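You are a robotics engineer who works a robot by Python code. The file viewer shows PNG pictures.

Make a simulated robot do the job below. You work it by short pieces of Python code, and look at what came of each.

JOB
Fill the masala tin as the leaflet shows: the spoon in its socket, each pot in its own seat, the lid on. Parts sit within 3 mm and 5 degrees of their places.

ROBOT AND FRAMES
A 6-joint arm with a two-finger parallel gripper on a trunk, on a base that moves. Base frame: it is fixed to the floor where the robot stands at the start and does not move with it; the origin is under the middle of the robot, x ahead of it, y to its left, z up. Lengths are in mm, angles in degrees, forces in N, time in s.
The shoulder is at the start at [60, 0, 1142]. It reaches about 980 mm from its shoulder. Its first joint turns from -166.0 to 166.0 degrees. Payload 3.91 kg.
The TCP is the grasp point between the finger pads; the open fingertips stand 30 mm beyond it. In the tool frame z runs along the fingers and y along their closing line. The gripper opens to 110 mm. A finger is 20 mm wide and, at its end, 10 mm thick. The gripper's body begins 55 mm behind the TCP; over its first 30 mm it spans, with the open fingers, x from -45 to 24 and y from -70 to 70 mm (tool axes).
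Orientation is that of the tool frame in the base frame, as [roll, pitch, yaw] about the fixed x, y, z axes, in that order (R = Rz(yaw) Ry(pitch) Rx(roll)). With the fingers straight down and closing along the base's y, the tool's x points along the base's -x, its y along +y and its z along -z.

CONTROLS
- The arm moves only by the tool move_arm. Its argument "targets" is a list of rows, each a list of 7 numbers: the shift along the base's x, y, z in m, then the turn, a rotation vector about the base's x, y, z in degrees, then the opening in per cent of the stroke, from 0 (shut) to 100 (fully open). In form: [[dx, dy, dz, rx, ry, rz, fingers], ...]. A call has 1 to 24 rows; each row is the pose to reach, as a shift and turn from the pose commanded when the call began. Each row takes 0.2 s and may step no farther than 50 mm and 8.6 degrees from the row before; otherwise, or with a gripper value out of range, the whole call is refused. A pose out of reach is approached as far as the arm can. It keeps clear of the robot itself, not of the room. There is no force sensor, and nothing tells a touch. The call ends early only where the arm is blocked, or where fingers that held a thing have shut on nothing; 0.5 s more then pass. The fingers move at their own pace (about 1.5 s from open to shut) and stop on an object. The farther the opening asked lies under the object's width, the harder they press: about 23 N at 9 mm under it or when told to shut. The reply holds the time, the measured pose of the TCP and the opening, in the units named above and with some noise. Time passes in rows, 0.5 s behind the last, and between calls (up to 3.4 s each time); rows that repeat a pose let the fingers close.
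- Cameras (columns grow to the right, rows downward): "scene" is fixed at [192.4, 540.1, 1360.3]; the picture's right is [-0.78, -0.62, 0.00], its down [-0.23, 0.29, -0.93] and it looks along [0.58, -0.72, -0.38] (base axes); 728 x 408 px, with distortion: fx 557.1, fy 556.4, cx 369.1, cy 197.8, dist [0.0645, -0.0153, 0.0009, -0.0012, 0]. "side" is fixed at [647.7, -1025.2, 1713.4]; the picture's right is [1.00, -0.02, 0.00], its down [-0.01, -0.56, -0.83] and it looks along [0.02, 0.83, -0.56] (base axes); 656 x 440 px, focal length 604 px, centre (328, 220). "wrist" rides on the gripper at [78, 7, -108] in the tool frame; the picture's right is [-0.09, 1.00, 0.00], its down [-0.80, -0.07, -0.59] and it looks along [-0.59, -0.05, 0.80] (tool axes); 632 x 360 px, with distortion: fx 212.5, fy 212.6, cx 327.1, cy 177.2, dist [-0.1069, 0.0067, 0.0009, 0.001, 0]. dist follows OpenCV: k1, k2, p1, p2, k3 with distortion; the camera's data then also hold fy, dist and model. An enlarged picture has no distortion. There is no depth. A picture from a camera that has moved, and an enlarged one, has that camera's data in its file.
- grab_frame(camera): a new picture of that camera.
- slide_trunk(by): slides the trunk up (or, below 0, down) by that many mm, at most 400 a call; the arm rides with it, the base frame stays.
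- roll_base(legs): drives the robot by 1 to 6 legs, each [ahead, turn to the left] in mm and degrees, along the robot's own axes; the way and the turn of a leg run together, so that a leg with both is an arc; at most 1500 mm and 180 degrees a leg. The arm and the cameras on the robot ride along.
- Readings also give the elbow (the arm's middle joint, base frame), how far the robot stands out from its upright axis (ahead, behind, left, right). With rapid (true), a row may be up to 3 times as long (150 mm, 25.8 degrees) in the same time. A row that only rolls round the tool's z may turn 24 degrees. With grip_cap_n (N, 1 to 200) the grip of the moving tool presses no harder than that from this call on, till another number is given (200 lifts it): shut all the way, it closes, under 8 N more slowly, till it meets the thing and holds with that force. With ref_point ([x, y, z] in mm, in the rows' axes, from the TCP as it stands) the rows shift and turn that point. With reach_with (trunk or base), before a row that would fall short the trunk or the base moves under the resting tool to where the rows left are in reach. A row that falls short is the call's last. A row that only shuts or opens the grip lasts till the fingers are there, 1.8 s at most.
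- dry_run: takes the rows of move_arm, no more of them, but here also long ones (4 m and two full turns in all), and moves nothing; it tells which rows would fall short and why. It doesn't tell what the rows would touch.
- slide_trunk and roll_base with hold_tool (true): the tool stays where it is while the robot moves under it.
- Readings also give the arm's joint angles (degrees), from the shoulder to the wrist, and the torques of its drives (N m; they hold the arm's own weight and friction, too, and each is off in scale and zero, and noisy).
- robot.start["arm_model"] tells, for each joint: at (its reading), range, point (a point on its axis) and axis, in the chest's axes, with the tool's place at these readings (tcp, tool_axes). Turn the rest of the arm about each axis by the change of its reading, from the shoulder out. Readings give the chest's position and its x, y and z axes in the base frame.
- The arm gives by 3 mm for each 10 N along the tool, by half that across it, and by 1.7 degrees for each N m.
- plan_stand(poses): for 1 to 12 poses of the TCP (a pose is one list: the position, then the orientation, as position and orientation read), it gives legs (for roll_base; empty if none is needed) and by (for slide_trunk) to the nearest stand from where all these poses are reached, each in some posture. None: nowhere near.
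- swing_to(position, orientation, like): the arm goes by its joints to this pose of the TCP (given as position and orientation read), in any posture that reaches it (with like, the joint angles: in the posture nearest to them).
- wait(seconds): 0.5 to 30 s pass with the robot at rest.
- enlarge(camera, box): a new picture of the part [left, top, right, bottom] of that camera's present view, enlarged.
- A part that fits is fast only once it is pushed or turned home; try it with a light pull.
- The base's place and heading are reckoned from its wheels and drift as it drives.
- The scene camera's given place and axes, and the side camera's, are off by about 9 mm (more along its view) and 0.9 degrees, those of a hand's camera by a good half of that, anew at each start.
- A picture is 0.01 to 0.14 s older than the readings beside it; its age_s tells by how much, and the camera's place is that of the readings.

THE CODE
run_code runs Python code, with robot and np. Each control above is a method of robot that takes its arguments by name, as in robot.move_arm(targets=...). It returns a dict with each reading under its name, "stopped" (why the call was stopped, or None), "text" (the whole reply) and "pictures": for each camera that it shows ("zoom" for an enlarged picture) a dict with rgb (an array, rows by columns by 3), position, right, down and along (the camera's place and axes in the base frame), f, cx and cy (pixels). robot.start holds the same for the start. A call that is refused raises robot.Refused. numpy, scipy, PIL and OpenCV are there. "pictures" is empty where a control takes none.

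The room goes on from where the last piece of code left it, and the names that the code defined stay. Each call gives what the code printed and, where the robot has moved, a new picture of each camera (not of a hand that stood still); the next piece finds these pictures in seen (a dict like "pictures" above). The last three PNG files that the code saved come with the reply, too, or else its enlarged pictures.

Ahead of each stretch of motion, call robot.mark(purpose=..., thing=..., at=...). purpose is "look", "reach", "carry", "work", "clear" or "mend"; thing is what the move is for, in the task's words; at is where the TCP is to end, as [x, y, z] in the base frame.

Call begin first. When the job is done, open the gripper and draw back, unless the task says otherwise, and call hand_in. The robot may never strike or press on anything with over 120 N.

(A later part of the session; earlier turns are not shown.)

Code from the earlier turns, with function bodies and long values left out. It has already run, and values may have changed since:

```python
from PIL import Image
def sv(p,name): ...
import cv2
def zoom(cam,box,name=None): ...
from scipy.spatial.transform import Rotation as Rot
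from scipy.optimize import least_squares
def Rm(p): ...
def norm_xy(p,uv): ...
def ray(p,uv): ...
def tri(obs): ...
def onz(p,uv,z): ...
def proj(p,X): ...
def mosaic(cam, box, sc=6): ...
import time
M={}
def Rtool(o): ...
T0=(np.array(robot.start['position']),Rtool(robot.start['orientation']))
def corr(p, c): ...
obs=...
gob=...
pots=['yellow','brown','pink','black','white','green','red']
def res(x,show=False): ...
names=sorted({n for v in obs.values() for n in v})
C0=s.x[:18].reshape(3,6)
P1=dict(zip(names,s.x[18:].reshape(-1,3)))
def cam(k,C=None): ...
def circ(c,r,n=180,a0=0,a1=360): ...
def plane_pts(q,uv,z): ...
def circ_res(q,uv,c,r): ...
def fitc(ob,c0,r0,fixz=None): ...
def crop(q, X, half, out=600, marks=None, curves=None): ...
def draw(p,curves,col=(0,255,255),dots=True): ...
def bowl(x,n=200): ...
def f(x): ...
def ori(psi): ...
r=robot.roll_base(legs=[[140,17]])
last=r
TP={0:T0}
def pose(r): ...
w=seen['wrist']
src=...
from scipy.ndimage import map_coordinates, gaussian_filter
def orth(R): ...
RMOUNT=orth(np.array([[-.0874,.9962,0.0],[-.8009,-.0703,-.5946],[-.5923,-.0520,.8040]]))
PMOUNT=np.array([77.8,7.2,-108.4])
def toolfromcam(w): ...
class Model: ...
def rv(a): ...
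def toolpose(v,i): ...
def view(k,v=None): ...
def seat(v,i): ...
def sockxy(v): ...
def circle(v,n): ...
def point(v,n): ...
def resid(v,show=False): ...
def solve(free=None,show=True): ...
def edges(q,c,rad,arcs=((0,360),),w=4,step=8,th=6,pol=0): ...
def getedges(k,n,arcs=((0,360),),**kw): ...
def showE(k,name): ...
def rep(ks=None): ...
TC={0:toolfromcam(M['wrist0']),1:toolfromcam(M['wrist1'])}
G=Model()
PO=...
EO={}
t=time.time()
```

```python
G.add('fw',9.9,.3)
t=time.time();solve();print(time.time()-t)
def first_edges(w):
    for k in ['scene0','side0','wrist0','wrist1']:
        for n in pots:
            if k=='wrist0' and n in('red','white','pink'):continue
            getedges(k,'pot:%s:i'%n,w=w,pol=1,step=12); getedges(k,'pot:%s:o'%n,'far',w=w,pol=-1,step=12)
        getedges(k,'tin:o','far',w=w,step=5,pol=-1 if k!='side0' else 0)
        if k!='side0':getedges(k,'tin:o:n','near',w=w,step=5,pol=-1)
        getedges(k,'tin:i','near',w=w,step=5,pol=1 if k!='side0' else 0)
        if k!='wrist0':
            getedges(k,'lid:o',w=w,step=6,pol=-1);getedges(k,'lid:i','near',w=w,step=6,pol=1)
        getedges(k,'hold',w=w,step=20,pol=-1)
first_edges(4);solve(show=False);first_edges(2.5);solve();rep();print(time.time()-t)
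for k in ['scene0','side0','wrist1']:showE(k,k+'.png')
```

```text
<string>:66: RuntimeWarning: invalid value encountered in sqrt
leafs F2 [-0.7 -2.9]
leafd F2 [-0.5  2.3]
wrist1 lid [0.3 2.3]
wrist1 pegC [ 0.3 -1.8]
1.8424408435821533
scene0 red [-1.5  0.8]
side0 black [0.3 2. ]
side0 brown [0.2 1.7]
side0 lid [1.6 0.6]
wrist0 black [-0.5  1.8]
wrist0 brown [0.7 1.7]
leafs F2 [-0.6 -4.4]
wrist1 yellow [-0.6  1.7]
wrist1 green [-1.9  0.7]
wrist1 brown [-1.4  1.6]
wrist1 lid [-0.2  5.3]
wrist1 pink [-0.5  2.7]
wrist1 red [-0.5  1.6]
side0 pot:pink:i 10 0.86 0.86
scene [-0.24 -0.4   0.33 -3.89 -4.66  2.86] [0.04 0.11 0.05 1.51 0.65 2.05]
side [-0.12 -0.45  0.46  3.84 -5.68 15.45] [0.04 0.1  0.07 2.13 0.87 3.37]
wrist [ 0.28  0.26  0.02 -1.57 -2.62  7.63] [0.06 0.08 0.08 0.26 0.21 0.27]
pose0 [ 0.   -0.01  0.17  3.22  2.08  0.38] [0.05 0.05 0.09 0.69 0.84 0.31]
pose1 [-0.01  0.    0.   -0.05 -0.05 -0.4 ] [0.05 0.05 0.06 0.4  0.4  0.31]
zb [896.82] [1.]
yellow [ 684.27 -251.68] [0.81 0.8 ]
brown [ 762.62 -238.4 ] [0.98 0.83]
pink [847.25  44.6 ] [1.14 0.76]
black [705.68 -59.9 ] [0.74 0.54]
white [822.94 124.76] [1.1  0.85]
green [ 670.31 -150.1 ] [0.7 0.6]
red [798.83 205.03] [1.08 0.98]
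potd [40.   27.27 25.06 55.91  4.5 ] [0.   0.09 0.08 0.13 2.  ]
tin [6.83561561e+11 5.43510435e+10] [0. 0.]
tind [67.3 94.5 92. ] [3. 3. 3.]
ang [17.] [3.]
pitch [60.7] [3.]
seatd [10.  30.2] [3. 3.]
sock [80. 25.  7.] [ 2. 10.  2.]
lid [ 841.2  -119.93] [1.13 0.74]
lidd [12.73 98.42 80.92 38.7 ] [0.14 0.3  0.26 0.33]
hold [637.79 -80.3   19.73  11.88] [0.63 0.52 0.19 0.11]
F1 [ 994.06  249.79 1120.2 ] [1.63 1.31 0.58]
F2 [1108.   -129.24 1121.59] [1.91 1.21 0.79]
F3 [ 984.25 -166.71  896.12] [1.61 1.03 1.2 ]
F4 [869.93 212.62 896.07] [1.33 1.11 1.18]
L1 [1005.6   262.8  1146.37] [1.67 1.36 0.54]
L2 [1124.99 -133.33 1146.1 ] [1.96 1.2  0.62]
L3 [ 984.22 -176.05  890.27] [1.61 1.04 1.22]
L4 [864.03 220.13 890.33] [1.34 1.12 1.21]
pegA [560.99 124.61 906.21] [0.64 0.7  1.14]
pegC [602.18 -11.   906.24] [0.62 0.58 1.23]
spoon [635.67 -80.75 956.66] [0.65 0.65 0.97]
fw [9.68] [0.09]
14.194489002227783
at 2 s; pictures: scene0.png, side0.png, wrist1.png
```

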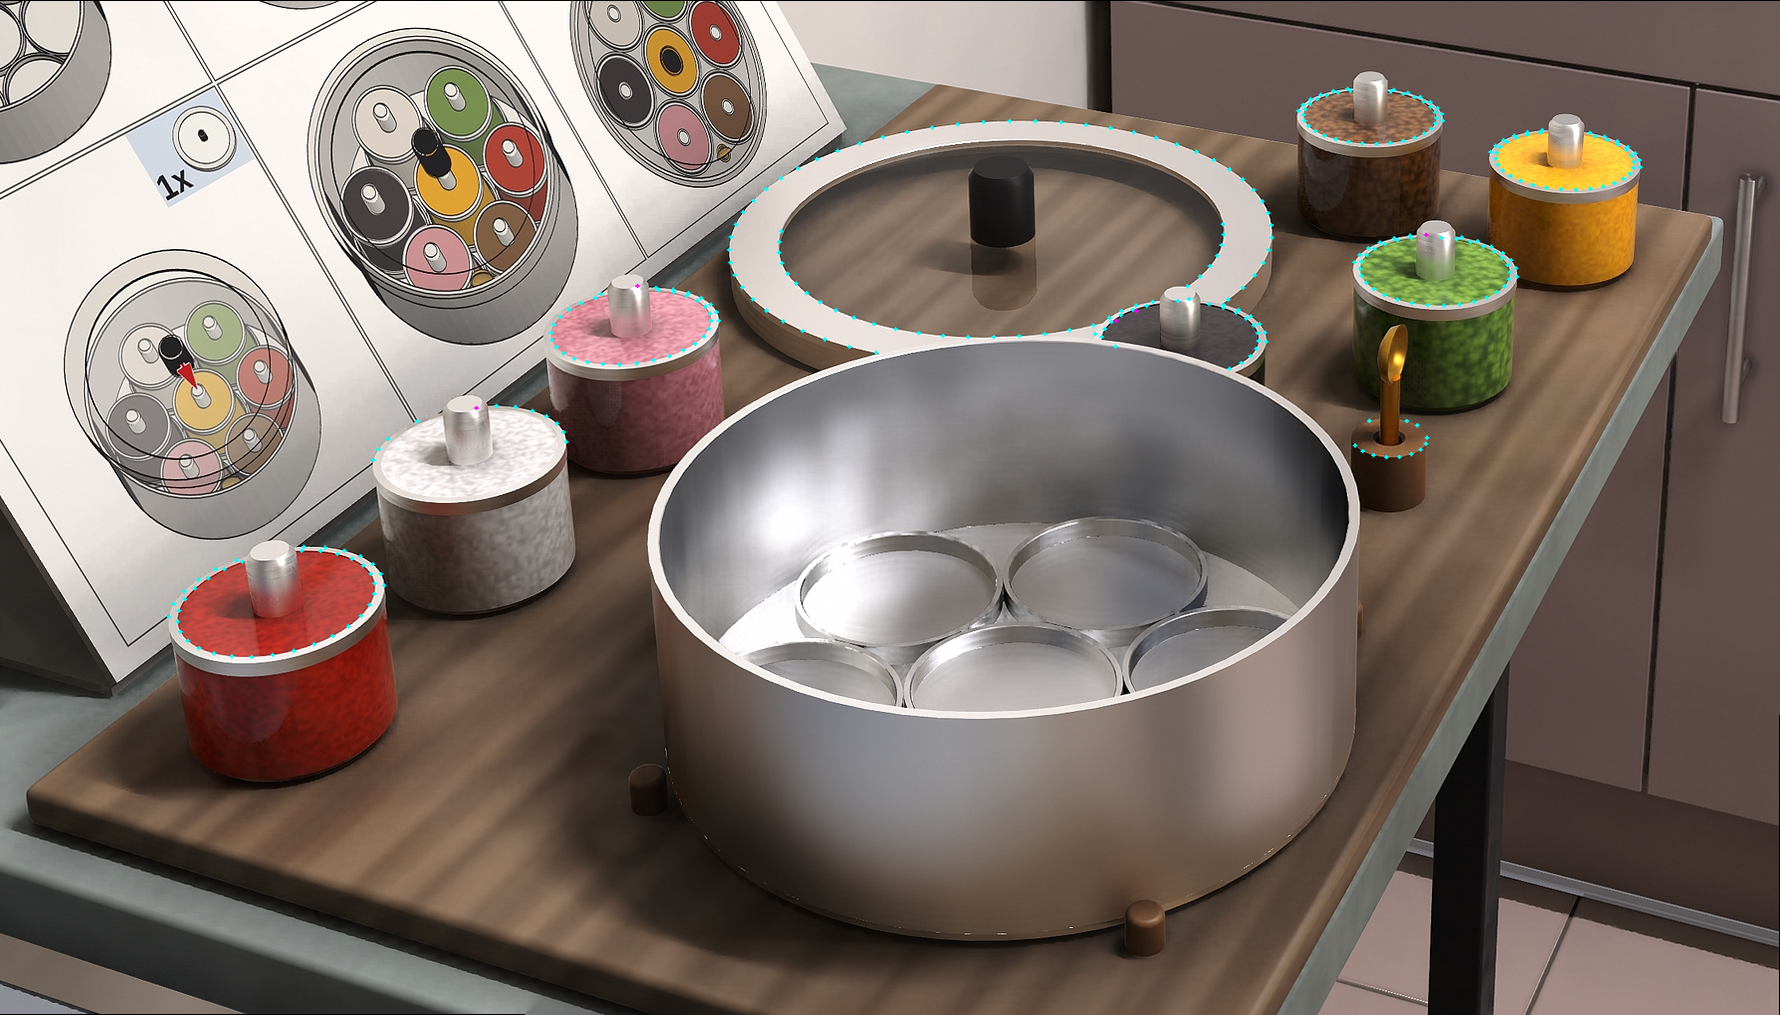

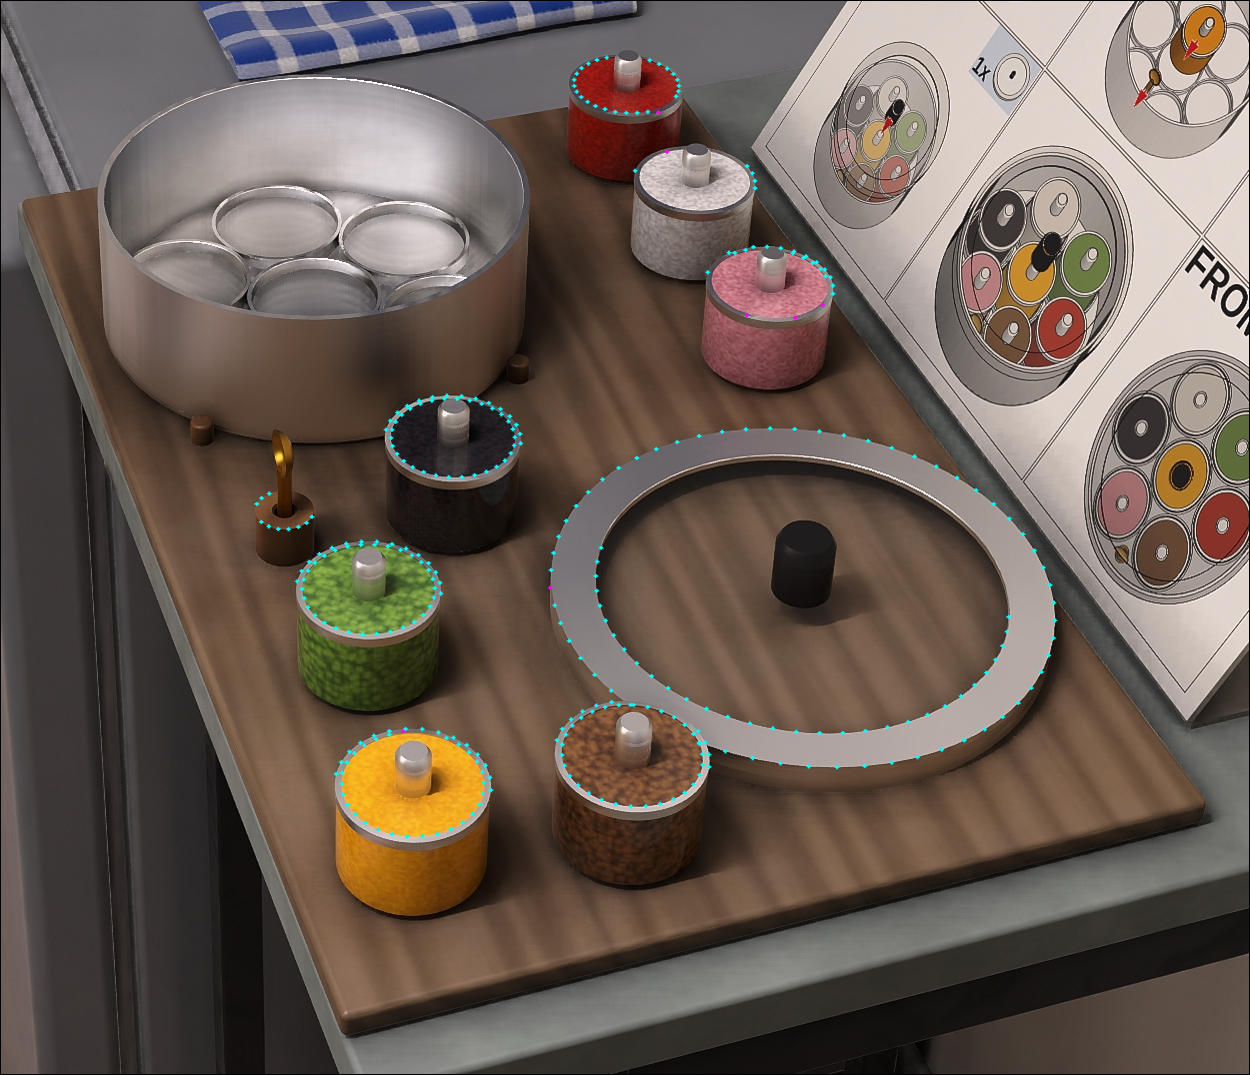

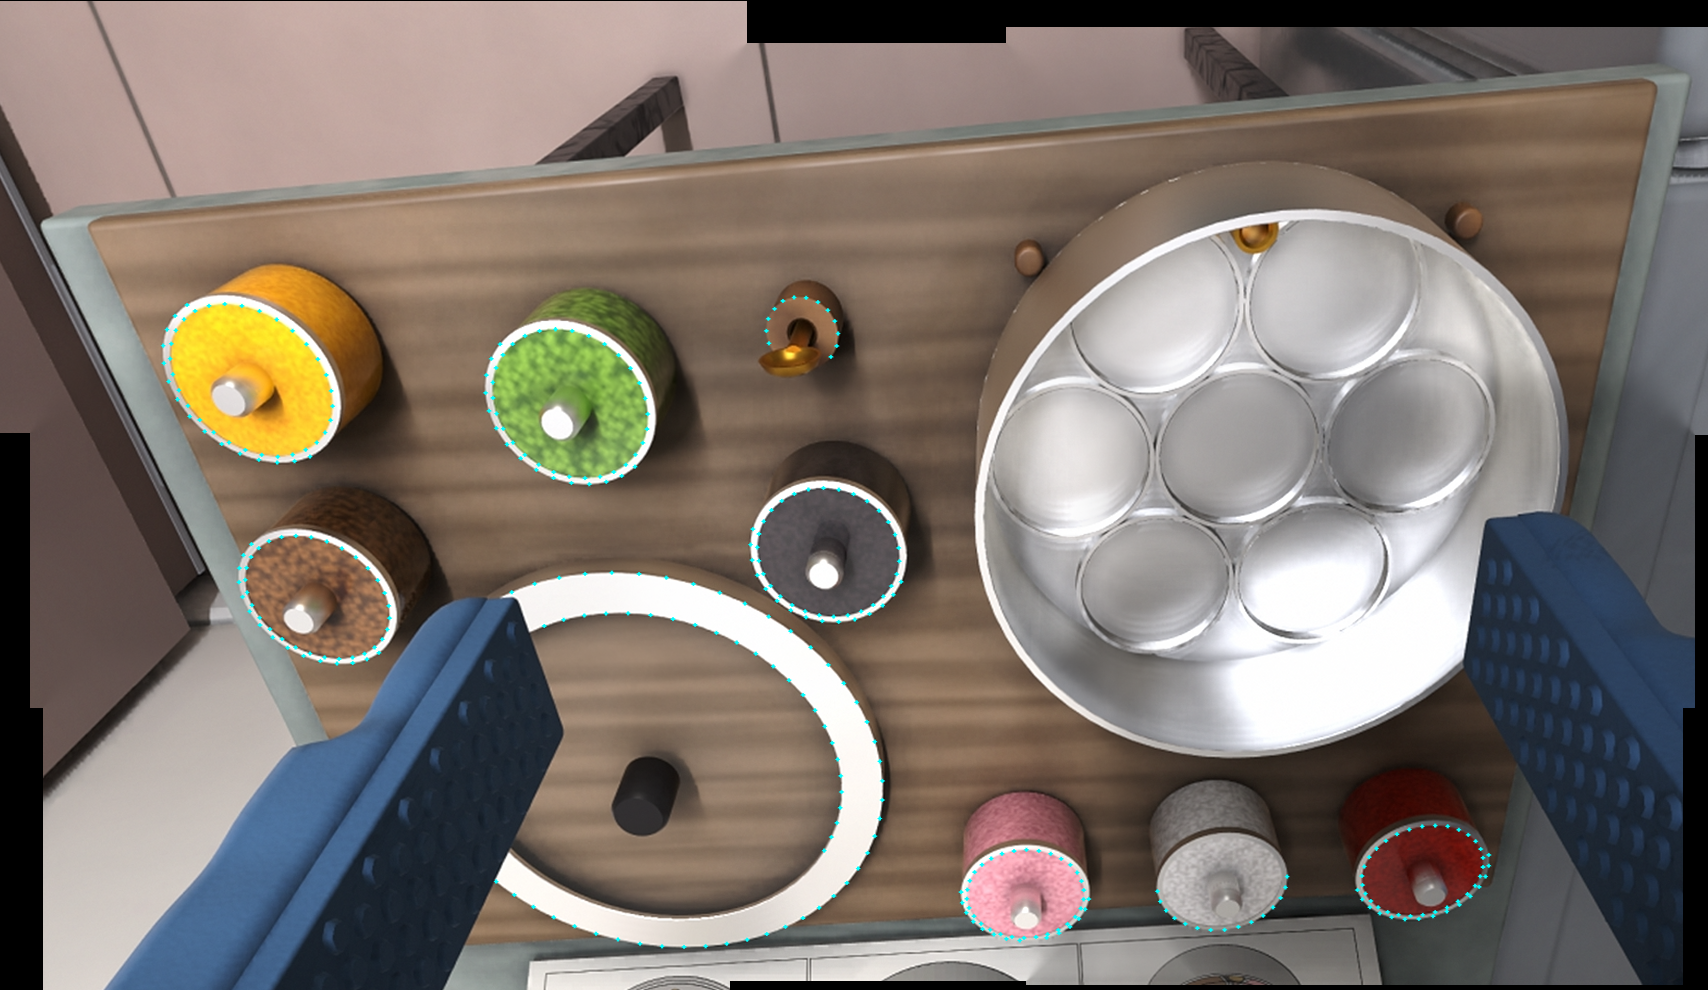

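```python
G.add('tin',[650,78],20);G.v['tind'][:]=[66.5,94,91.5]
PO=[(k,n,uv,2.0) for k,n,uv,sg in PO]
EO[('scene0','tin:o')]=np.array([(648,545),(1005,338),(1359,510),(1000,719)],float);EO[('side0','tin:o')]=np.array([(98,195),(315,77),(531,198),(310,319)],float)
EO[('scene0','tin:i')]=np.array([(659,545),(1348,510),(1000,712)],float)
solve(['tin','tind'],False)
first_edges(3);solve(show=False);first_edges(2.5)
# seats: 0 brown,1 red,2 green,3 white,4 black,5 pink
EO[('scene0','seat:-1')]=np.array([(904,690),(1015,622),(1124,678),(950,636),(1085,637)],float);EO[('side0','seat:-1')]=np.array([(248,297),(315,256),(382,297),(275,264),(355,264)],float)
for k,i,uv in [('scene0',2,[(795,592),(900,531),(1004,585),(900,650)]),('scene0',1,[(1003,575),(1105,516),(1208,570),(1105,631)]),('side0',4,[(213,223),(277,185),(341,223),(277,261)]),('side0',3,[(340,240),(404,201),(469,240),(404,278)])]:
    EO[(k,'seat:%d'%i)]=np.array(uv,float)
EO[('wrist1','sock')]=np.array([(1232,232),(1238,246),(1254,253),(1270,247),(1278,230)],float)
solve();rep(['zb','tin','tind','ang','pitch','seatd','sock','hold','potd','lidd','wrist'])
def tinlines(): return [circ(*circle(G.v,'seat:%d'%i),40) for i in range(-1,6)]+[circ(*circle(G.v,'sock'),12),circ(*circle(G.v,'tin:o'),72),circ(*circle(G.v,'tin:i'),72)]
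for k in ['scene0','side0','wrist1']:
    Image.fromarray(draw(crop(view(k),[650,78,925],115,900),tinlines(),(255,0,0))).save(k+'.png')
```

```text
wrist1 lid [-0.2  5.2]
side0 pot:pink:i 9 0.78 0.78
scene0 seat:-1 5 -0.02 0.94
side0 seat:4 4 -0.28 0.92
zb [896.44] [1.01]
tin [649.96  77.8 ] [0.64 0.6 ]
tind [66.99 94.25 91.42] [0.14 0.28 0.27]
ang [16.57] [0.23]
pitch [60.06] [0.39]
seatd [ 9.43 30.1 ] [0.27 0.17]
sock [79.17 24.31  7.24] [0.8  2.21 0.37]
hold [637.92 -80.34  19.74  11.92] [0.61 0.52 0.18 0.11]
potd [40.   27.3  25.09 55.9   4.5 ] [0.   0.09 0.08 0.22 2.  ]
lidd [12.68 98.54 81.02 38.59] [0.13 0.3  0.25 0.61]
wrist [ 0.28  0.27  0.03 -1.57 -2.65  7.63] [0.06 0.09 0.08 0.27 0.2  0.28]
at 2 s; pictures: scene0.png, side0.png, wrist1.png
```

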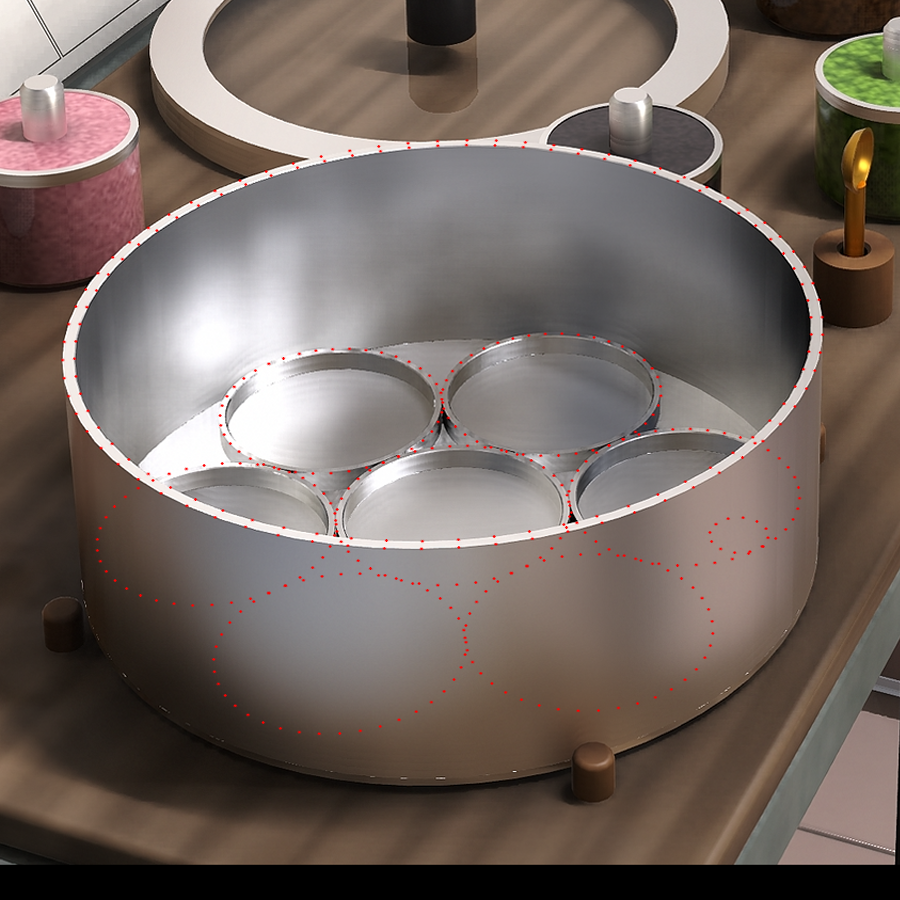

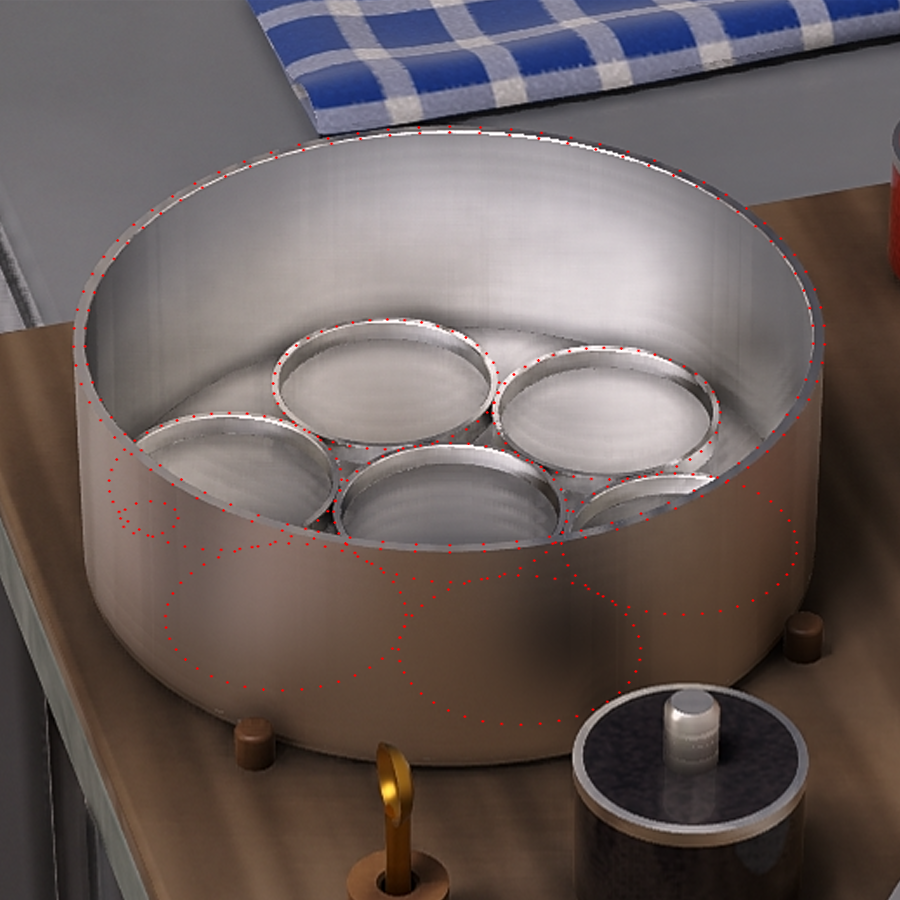

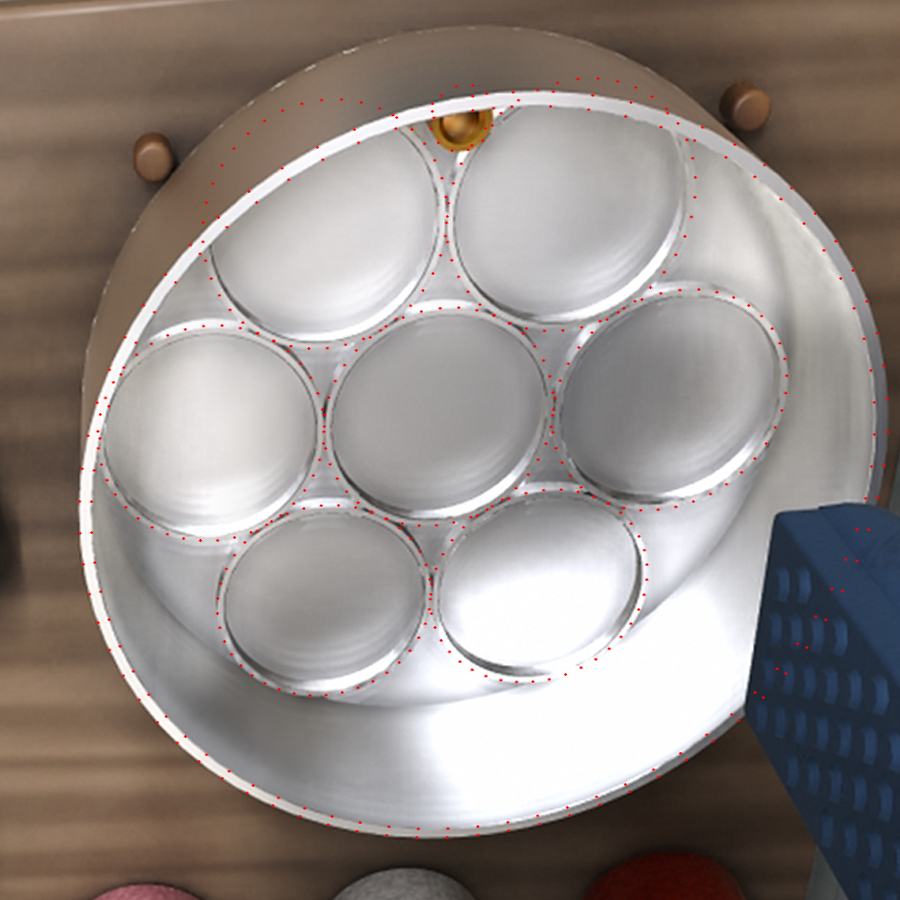

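```python
print(TC[1][0],TP[1][0])
CMD=dict(p=(TC[1][0]+TP[1][0])/2,psi=17.2,g=100.)
from scipy.ndimage import gaussian_filter1d
def pathpts(way,blend=25):
    way=np.array(way,float);P=[way[0]]
    for i in range(1,len(way)-1):
        a,b,c=way[i-1],way[i],way[i+1];la,lc=np.linalg.norm(a-b),np.linalg.norm(c-b)
        da=min(blend,la*(.9 if i==1 else .5));dc=min(blend,lc*(.9 if i==len(way)-2 else .5))
        s,e=b+(a-b)/la*da,b+(c-b)/lc*dc
        for t in np.linspace(0,1,15):P.append((1-t)**2*s+2*t*(1-t)*b+t*t*e)
    P.append(way[-1]);P=np.array(P);L=np.r_[0,np.cumsum(np.linalg.norm(np.diff(P,axis=0),axis=1)+1e-9)]
    return P,L
def plan(way,psi=None,g=None,vmax=32,acc=9,dec=None,blend=25,n=None,turn=(0,1),grip=(0,1)):
    P,L=pathpts([CMD['p']]+list(way),blend);dec=dec or acc
    psi=CMD['psi'] if psi is None else psi;g=CMD['g'] if g is None else g
    s=np.linspace(0,L[-1],2001);m=(s[1:]+s[:-1])/2
    v=np.minimum(vmax,np.minimum(np.sqrt(2*acc*m),np.sqrt(2*dec*(L[-1]-m))));T=np.r_[0,np.cumsum(np.diff(s)/v)]
    n=n or min(24,max(1,int(np.ceil(T[-1]))));ss=np.interp(np.arange(1,n+1)/n*T[-1],T,s);rows=[]
    for x in ss:
        p=np.array([np.interp(x,L,P[:,j]) for j in range(3)]);u=x/L[-1]
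        a=np.clip((u-turn[0])/(turn[1]-turn[0]),0,1);b=np.clip((u-grip[0])/(grip[1]-grip[0]),0,1)
        rows.append([*((p-CMD['p'])/1000),0,0,a*(psi-CMD['psi']),CMD['g']+b*(g-CMD['g'])])
    return [[float(x) for x in r] for r in rows]
LOG=[]
def go(rows,**kw):
    global last
    r=robot.move_arm(targets=rows,**kw);last=r
    CMD['p']=CMD['p']+np.array(rows[-1][:3])*1000;CMD['psi']+=rows[-1][5];CMD['g']=rows[-1][6]
    w=robot.grab_frame(camera='wrist')['pictures']['wrist'];p,R=toolfromcam(w)
    LOG.append((CMD['p'].copy(),CMD['psi'],np.array(r['position']),p))
    print('t',r['time_s'],'stop',r['stopped'],'cmd',CMD['p'].round(1),round(CMD['psi'],1),'read',r['position'],r['orientation'],'cam',p.round(1),Rot.from_matrix(R).as_euler('xyz',degrees=True).round(2),'w',r['width'],'\n  J',r['joint angles'],'tq',r['joint torques'],'chest',r['chest position'])
    return r
rows=plan([[641.7,-79.2,1008]],psi=-163.3,g=31,vmax=11.3,acc=4.5,n=24)
print(np.abs(np.diff(np.array(rows)[:,5])).max())
d=robot.dry_run(targets=rows);print(d['text'])
```

```text
[ 567.05769836  -30.22307368 1245.05381111] [ 567.4  -31.5 1243.4]
8.318238594407518
every row is in reach
at 2 s; pictures: scene, wrist, side
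```

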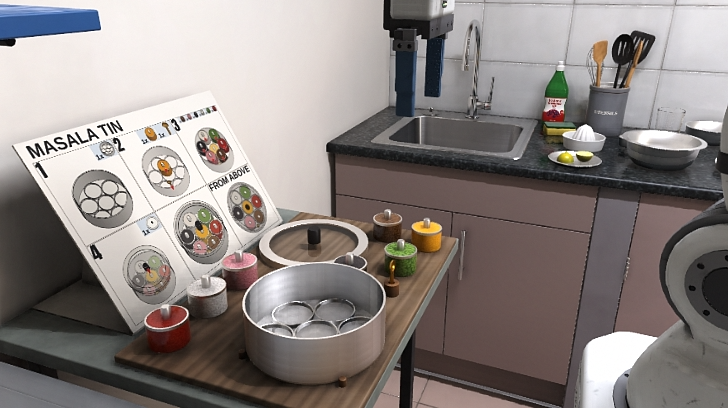

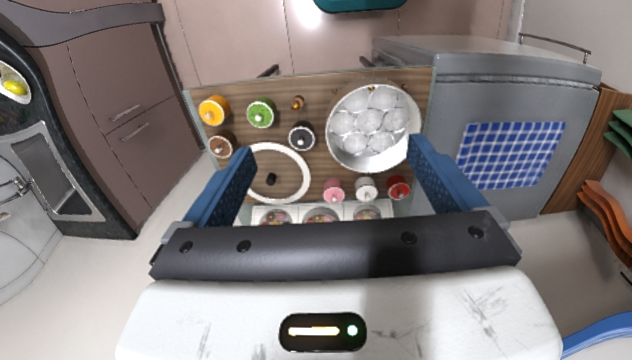

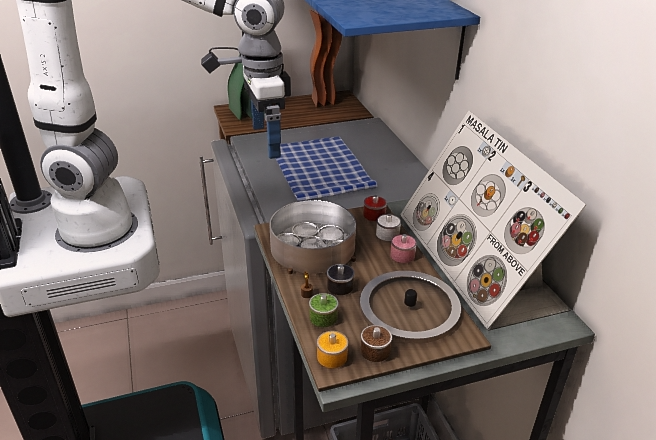

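```python
robot.mark(purpose='reach',thing='spoon',at=[641.7,-79.2,970])
go(rows)
```

```text
t 6.8 stop None cmd [ 641.7  -79.2 1008. ] -163.3 read [642.9, -78.2, 1007.9] [180.0, -0.2, 16.8] cam [ 642.3  -76.4 1008.9] [179.97  -0.16  16.84] w 34.1 
  J [30.9, 25.2, 0.0, 118.1, 0.0, 36.5, 149.5] tq [0.06, -12.63, -0.44, -8.3, 0.07, 0.01, -0.06] chest [142.0, 10.8, 1142.8]
at 7 s; pictures: scene, wrist, side
```

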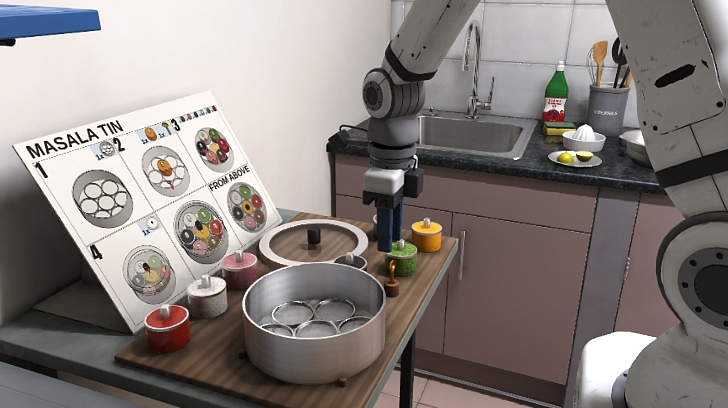

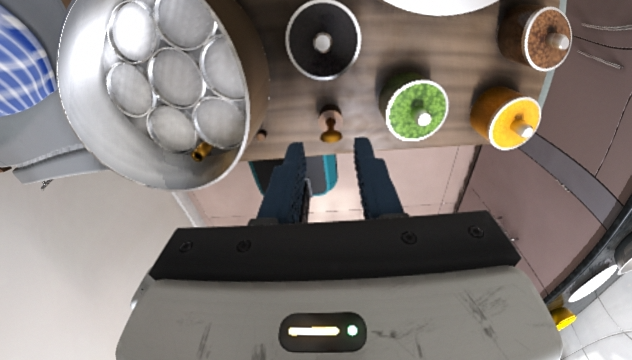

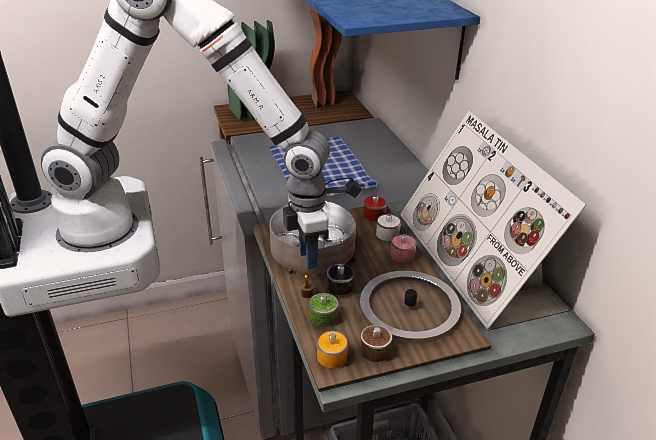

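```python
M['wrist2']=mosaic('wrist',[90,2,560,200],3);M['wrist2']['pose']=2;TC[2]=toolfromcam(M['wrist2']);print(TC[2][0])
M['sceneg2']=mosaic('scene',[330,170,452,300],6);M['sideg2']=mosaic('side',[255,205,365,305],6)
G.add('pose2',np.zeros(6),[.1,.1,.1,.6,.6,.6]);G.add('pose1',np.zeros(6),[.1,.1,.1,.6,.6,.6])
def fingers(i,w):
    p,R=toolpose(G.v,i);out=[]
    for sy in(-1,1):
        for sx in(-1,1):
            out+=[[sx*9.7,sy*w/2,z] for z in (30,20,10,0)]+[[sx*9.7,sy*(w/2+10),30]]
    return p+np.array(out)@R.T
def potlines(ns): return [circ(*circle(G.v,'pot:%s:o'%n),36) for n in ns]
L=tinlines()+potlines(pots)+[circ(*circle(G.v,'hold'),16),fingers(2,34.1)]
Image.fromarray(draw(view('wrist2'),L,(255,0,0))).save('a.png')
Image.fromarray(draw(view('sceneg2'),L[-2:],(255,0,0))).save('b.png')
Image.fromarray(draw(view('sideg2'),L[-2:],(255,0,0))).save('c.png')
```

```text
[ 642.25825857  -76.41496705 1008.8785948 ]
at 7 s; pictures: b.png, c.png
```

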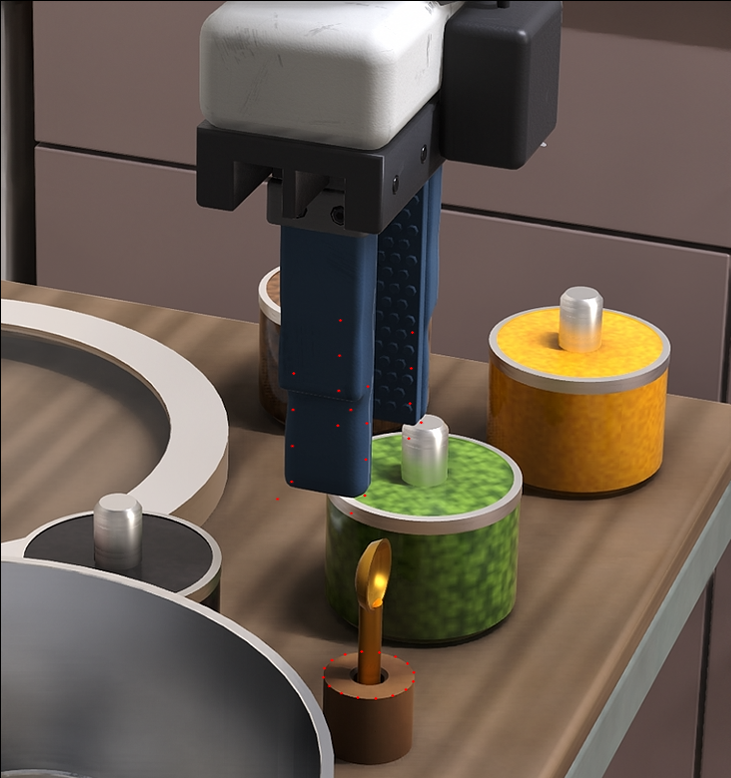

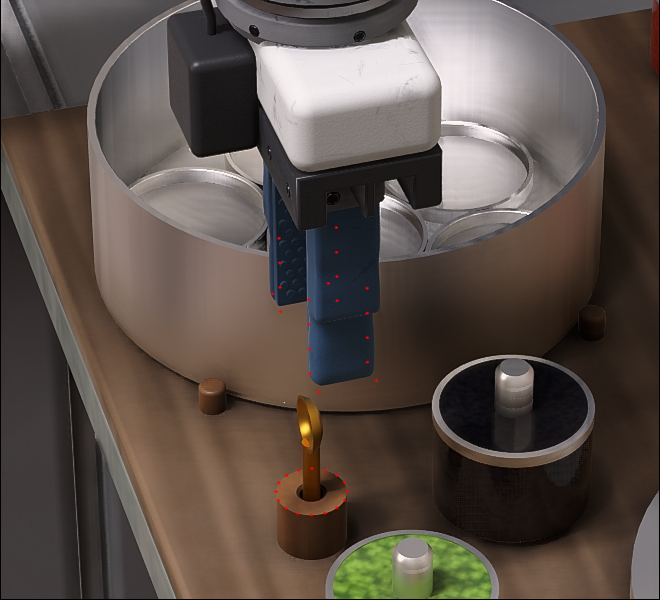

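View /workdir/runs/start0/a.png

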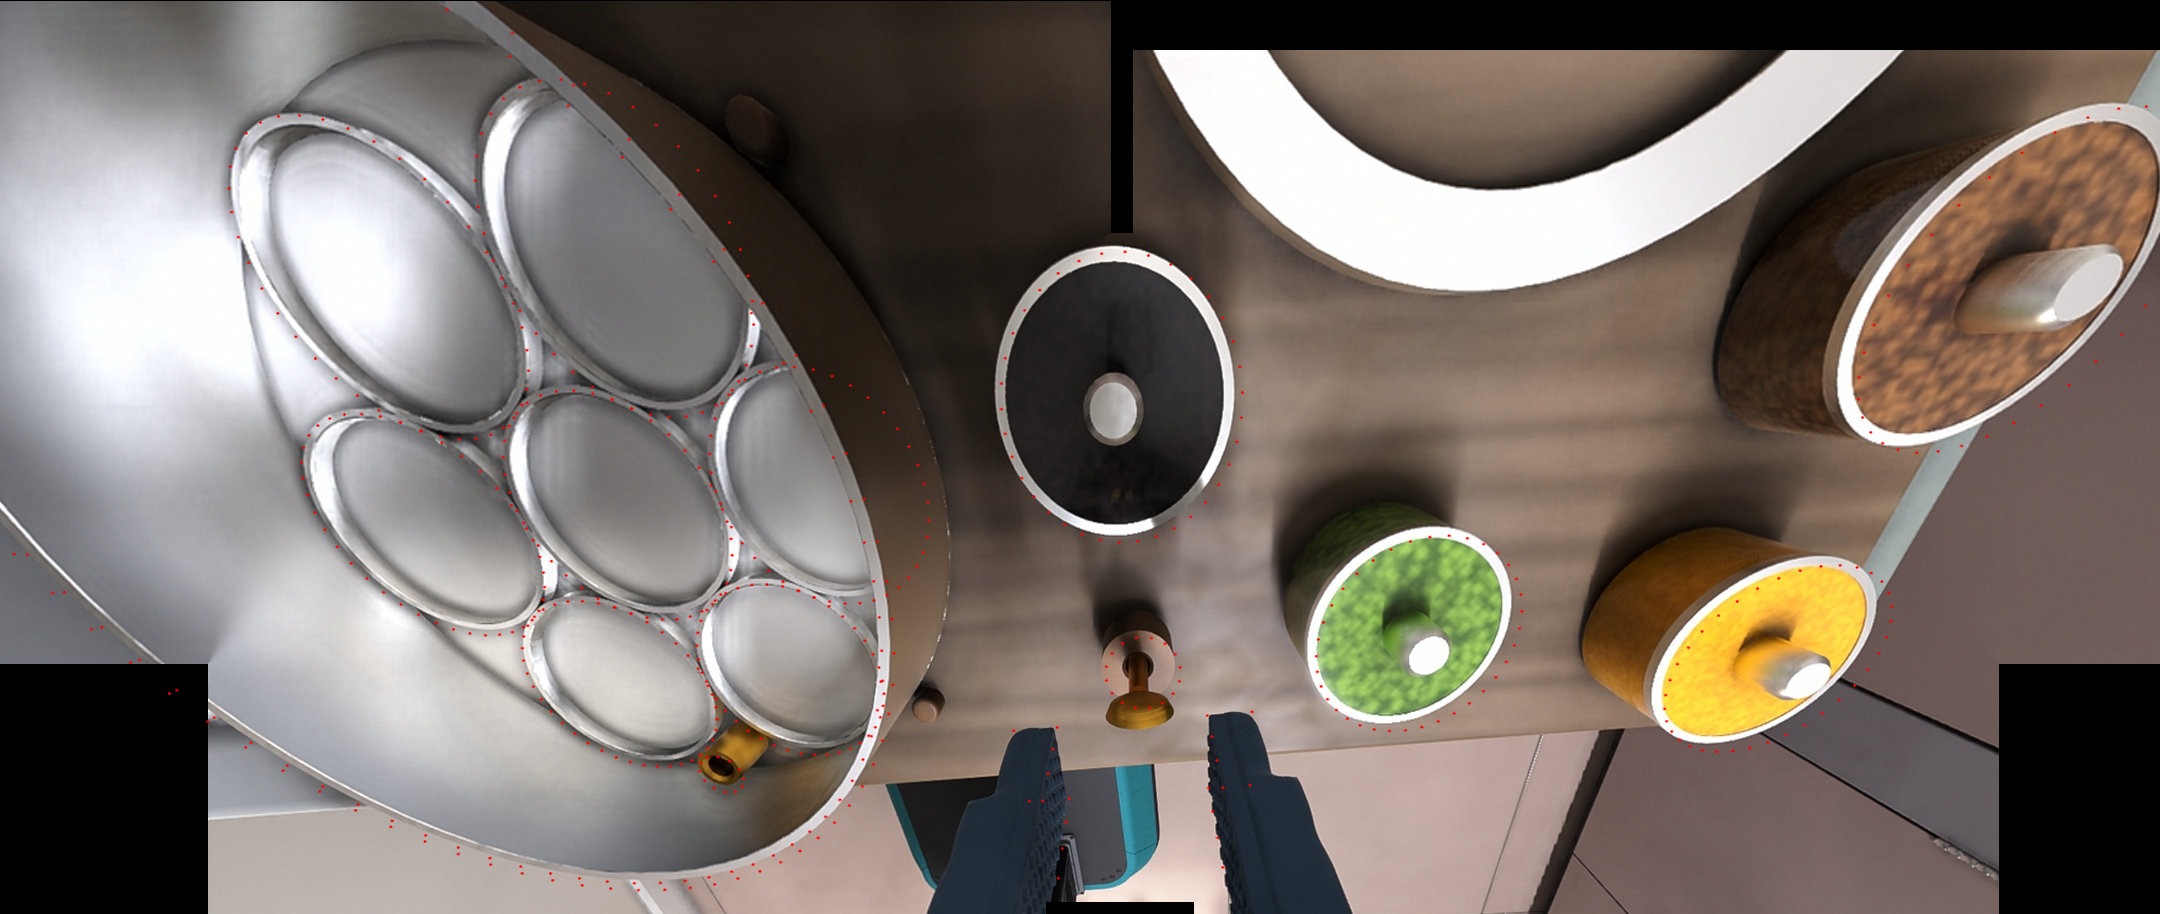

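```python
PO+=[('wrist2',n,uv,2.) for n,uv in dict(black=(1113,410),green=(1429,655),yellow=(1807,681),brown=(2088,286),pegC=(926,709)).items()]
PO+=[('wrist2',(2,(10,-17.05,30)),(1054,728),2),('wrist2',(2,(10,17.05,30)),(1209,715),2),('sceneg2',(2,(-10,17.05,30)),(414,426),2),('sideg2',(2,(-10,-17.05,30)),(277,305),2)]
PS=[.15,.15,.15,1,1,1]
G.add('pose2',np.zeros(6),PS);G.add('pose1',np.zeros(6),PS);G.add('pose0',G.v['pose0'],[.15,.15,.6,5,5,1],np.zeros(6))
solve(show=False)
def wrist_edges(k,ns,w=3,lid=True,hold=True,tin=True):
    for n in ns:
        getedges(k,'pot:%s:i'%n,w=w,pol=1,step=12); getedges(k,'pot:%s:o'%n,'far',w=w,pol=-1,step=12)
    if tin: getedges(k,'tin:o',w=w,step=4,pol=-1)
    if lid: getedges(k,'lid:o',w=w,step=4,pol=-1);getedges(k,'lid:i',w=w,step=4,pol=1)
    if hold: getedges(k,'hold',w=w,step=20,pol=-1)
for w in (4,2.5):
    wrist_edges('wrist2',['black','green','yellow','brown'],w);solve(show=w<3)
rep([k for k in G.v if k[0] not in 'FL'])
showE('wrist2','a.png')
L=tinlines()+[circ(*circle(G.v,'hold'),16),fingers(2,34.1)]
X=[638,-80,965]
Image.fromarray(np.hstack([draw(crop(view(k),X,35,600),L[-2:],(255,0,0)) for k in ['sceneg2','sideg2','wrist2']])).save('b.png')
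Image.fromarray(draw(crop(view('wrist2'),[630,70,905],110,1000),L,(255,0,0))).save('c.png')
```

```text
wrist1 lid [-0.1  5.2]
wrist1 pink [-0.4  3. ]
side0 pot:pink:i 9 0.85 0.85
scene0 seat:-1 5 0.01 0.98
side0 seat:4 4 -0.29 0.93
scene [-0.22 -0.36  0.35 -4.26 -3.17  0.12] [0.03 0.12 0.05 1.84 0.74 1.91]
side [-0.13 -0.4   0.46  5.37 -4.71 12.66] [0.03 0.11 0.08 2.44 0.96 2.75]
wrist [ 0.23  0.26  0.04 -1.55 -2.46  7.42] [0.09 0.1  0.08 0.32 0.26 0.28]
pose0 [ 0.01 -0.03  0.23  2.84  2.11 -0.44] [0.1  0.09 0.11 0.95 1.07 0.62]
pose1 [ 0.01 -0.03  0.02  0.05  0.73 -1.36] [0.08 0.09 0.1  0.73 0.72 0.62]
zb [894.62] [0.84]
yellow [ 685.03 -251.54] [0.85 0.86]
brown [ 763.65 -238.12] [0.9  0.91]
pink [848.43  45.95] [0.97 0.95]
black [706.39 -59.03] [0.75 0.75]
white [823.94 126.4 ] [1.01 1.  ]
green [ 670.94 -149.62] [0.75 0.76]
red [799.72 206.94] [1.06 1.06]
potd [40.   27.37 25.13 56.07  4.5 ] [0.   0.07 0.06 0.18 2.  ]
tin [650.25  79.  ] [0.78 0.78]
tind [67.09 94.47 91.65] [0.13 0.22 0.22]
ang [16.59] [0.24]
pitch [60.21] [0.37]
seatd [ 9.36 30.18] [0.26 0.16]
sock [79.3  24.09  7.26] [0.79 2.21 0.37]
lid [ 842.47 -119.19] [0.93 0.92]
lidd [12.58 98.79 81.19 38.58] [0.12 0.24 0.2  0.61]
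hold [638.24 -79.58  19.71  11.92] [0.72 0.72 0.17 0.09]
pegA [560.98 126.01 903.89] [0.93 0.92 1.07]
pegC [602.71 -10.   903.39] [0.83 0.85 1.25]
spoon [636.09 -79.99 954.59] [0.92 1.06 0.99]
fw [9.69] [0.09]
pose2 [-0.01 -0.03  0.   -0.38 -1.02  1.73] [0.09 0.1  0.1  0.73 0.72 0.68]
at 7 s; pictures: b.png, c.png
```

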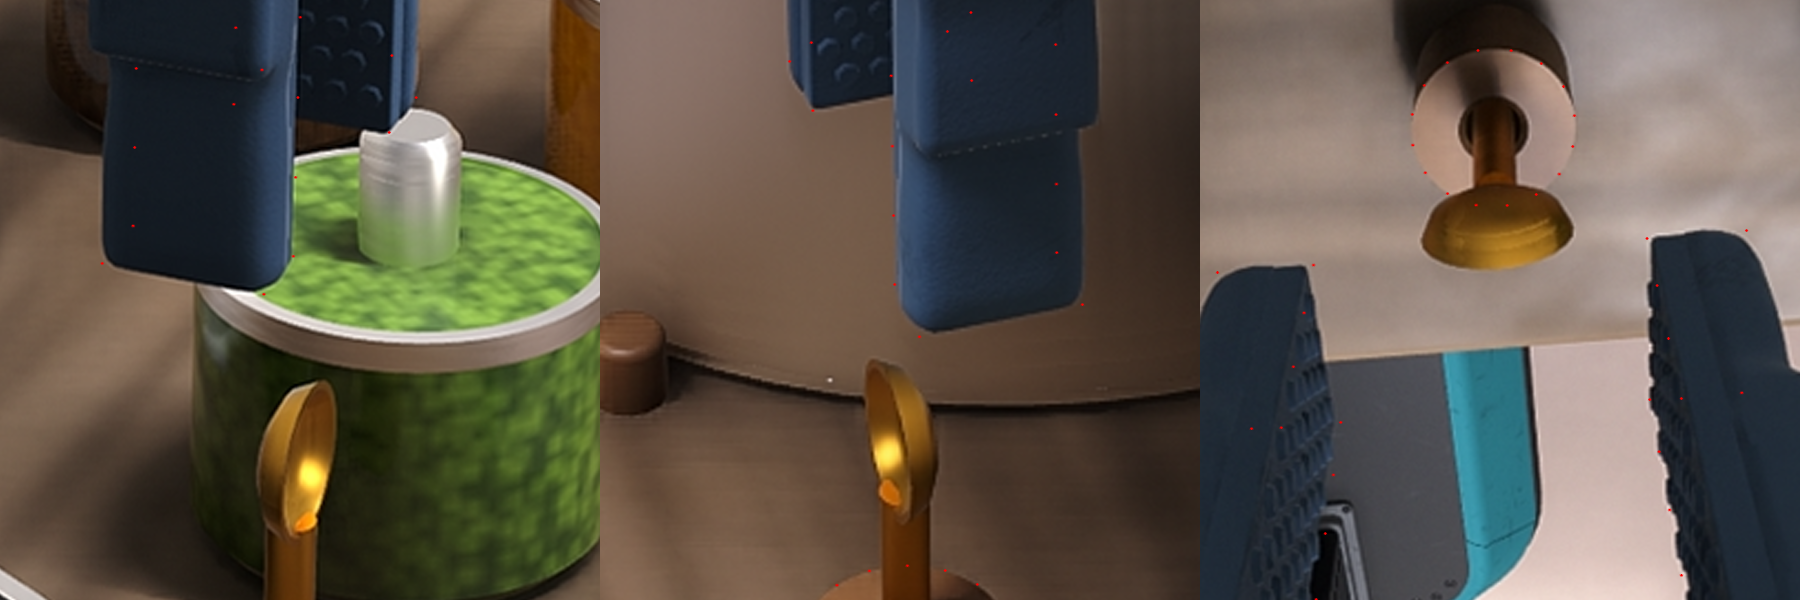

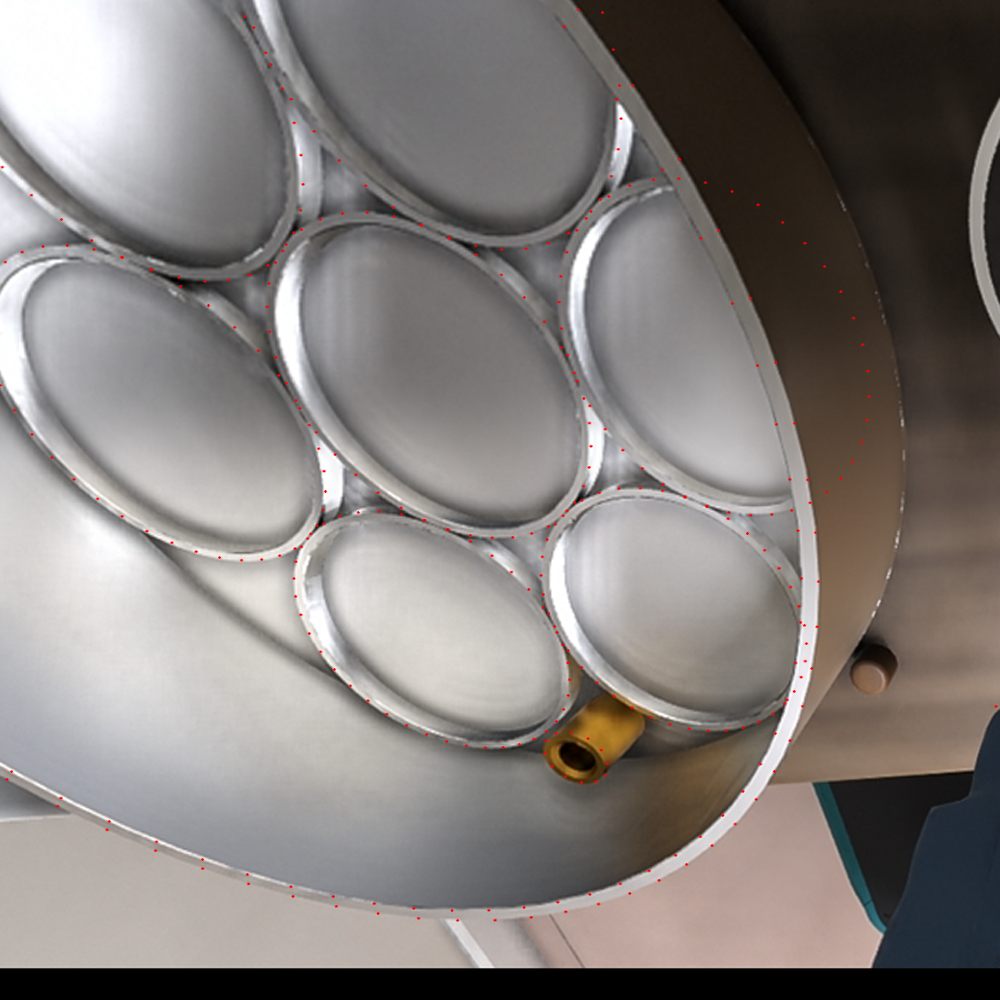

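```python
c=crop(view('wrist2'),X,35,600)
a,b=onz(c,(221,240),945),onz(c,(374,229),945);print(a,b,(a+b)/2,np.degrees(np.arctan2(*(a-b)[[1,0]]))-90,np.linalg.norm(a-b))
OFF=toolpose(G.v,2)[0]-CMD['p'];print('OFF',OFF)
U=np.array([np.cos(np.radians(16.6)),np.sin(np.radians(16.6)),0])
tgt=np.r_[G.v['hold'][:2],968]+3.5*U;print(tgt)
rows=plan([tgt-OFF],vmax=14,acc=6,dec=4);rows.append(rows[-1][:6]+[0.])
go(rows,grip_cap_n=14)
M['w']=mosaic('wrist',[275,105,380,200],6);M['s']=mosaic('scene',[330,235,452,303],6);M['d']=mosaic('side',[255,240,364,313],6)
def setpose(k,i):
    M[k]['pose']=i;TC[i]=toolfromcam(M[k]);G.add('pose%d'%i,G.v['pose%d'%(i-1)].copy(),PS,np.zeros(6))
setpose('w',3)
Image.fromarray(np.hstack([crop(view(k),[638,-80,935],35,600)['rgb'] for k in 'sdw'])).save('a.png')
```

```text
[633.88237425 -70.76883791 945.        ] [639.41577894 -89.69204248 945.        ] [636.6490766 -80.2304402 945.       ] 16.299644169190373 19.71563436919419
OFF [0.17734601 1.76156937 2.60837026]
[641.59339242 -78.57679409 968.        ]
t 9.4 stop None cmd [641.4 -80.3 965.4] -163.3 read [642.4, -79.2, 965.1] [-179.9, -0.1, 16.8] cam [642.2 -78.8 964.8] [-179.9    -0.08   16.89] w 18.5 
  J [31.0, 30.3, 0.0, 119.0, 0.1, 30.7, 149.3] tq [-0.44, -13.55, -0.46, -7.08, 0.09, -0.04, -0.07] chest [142.1, 10.7, 1142.7]
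at 9 s; pictures: scene, wrist, side, a.png
```

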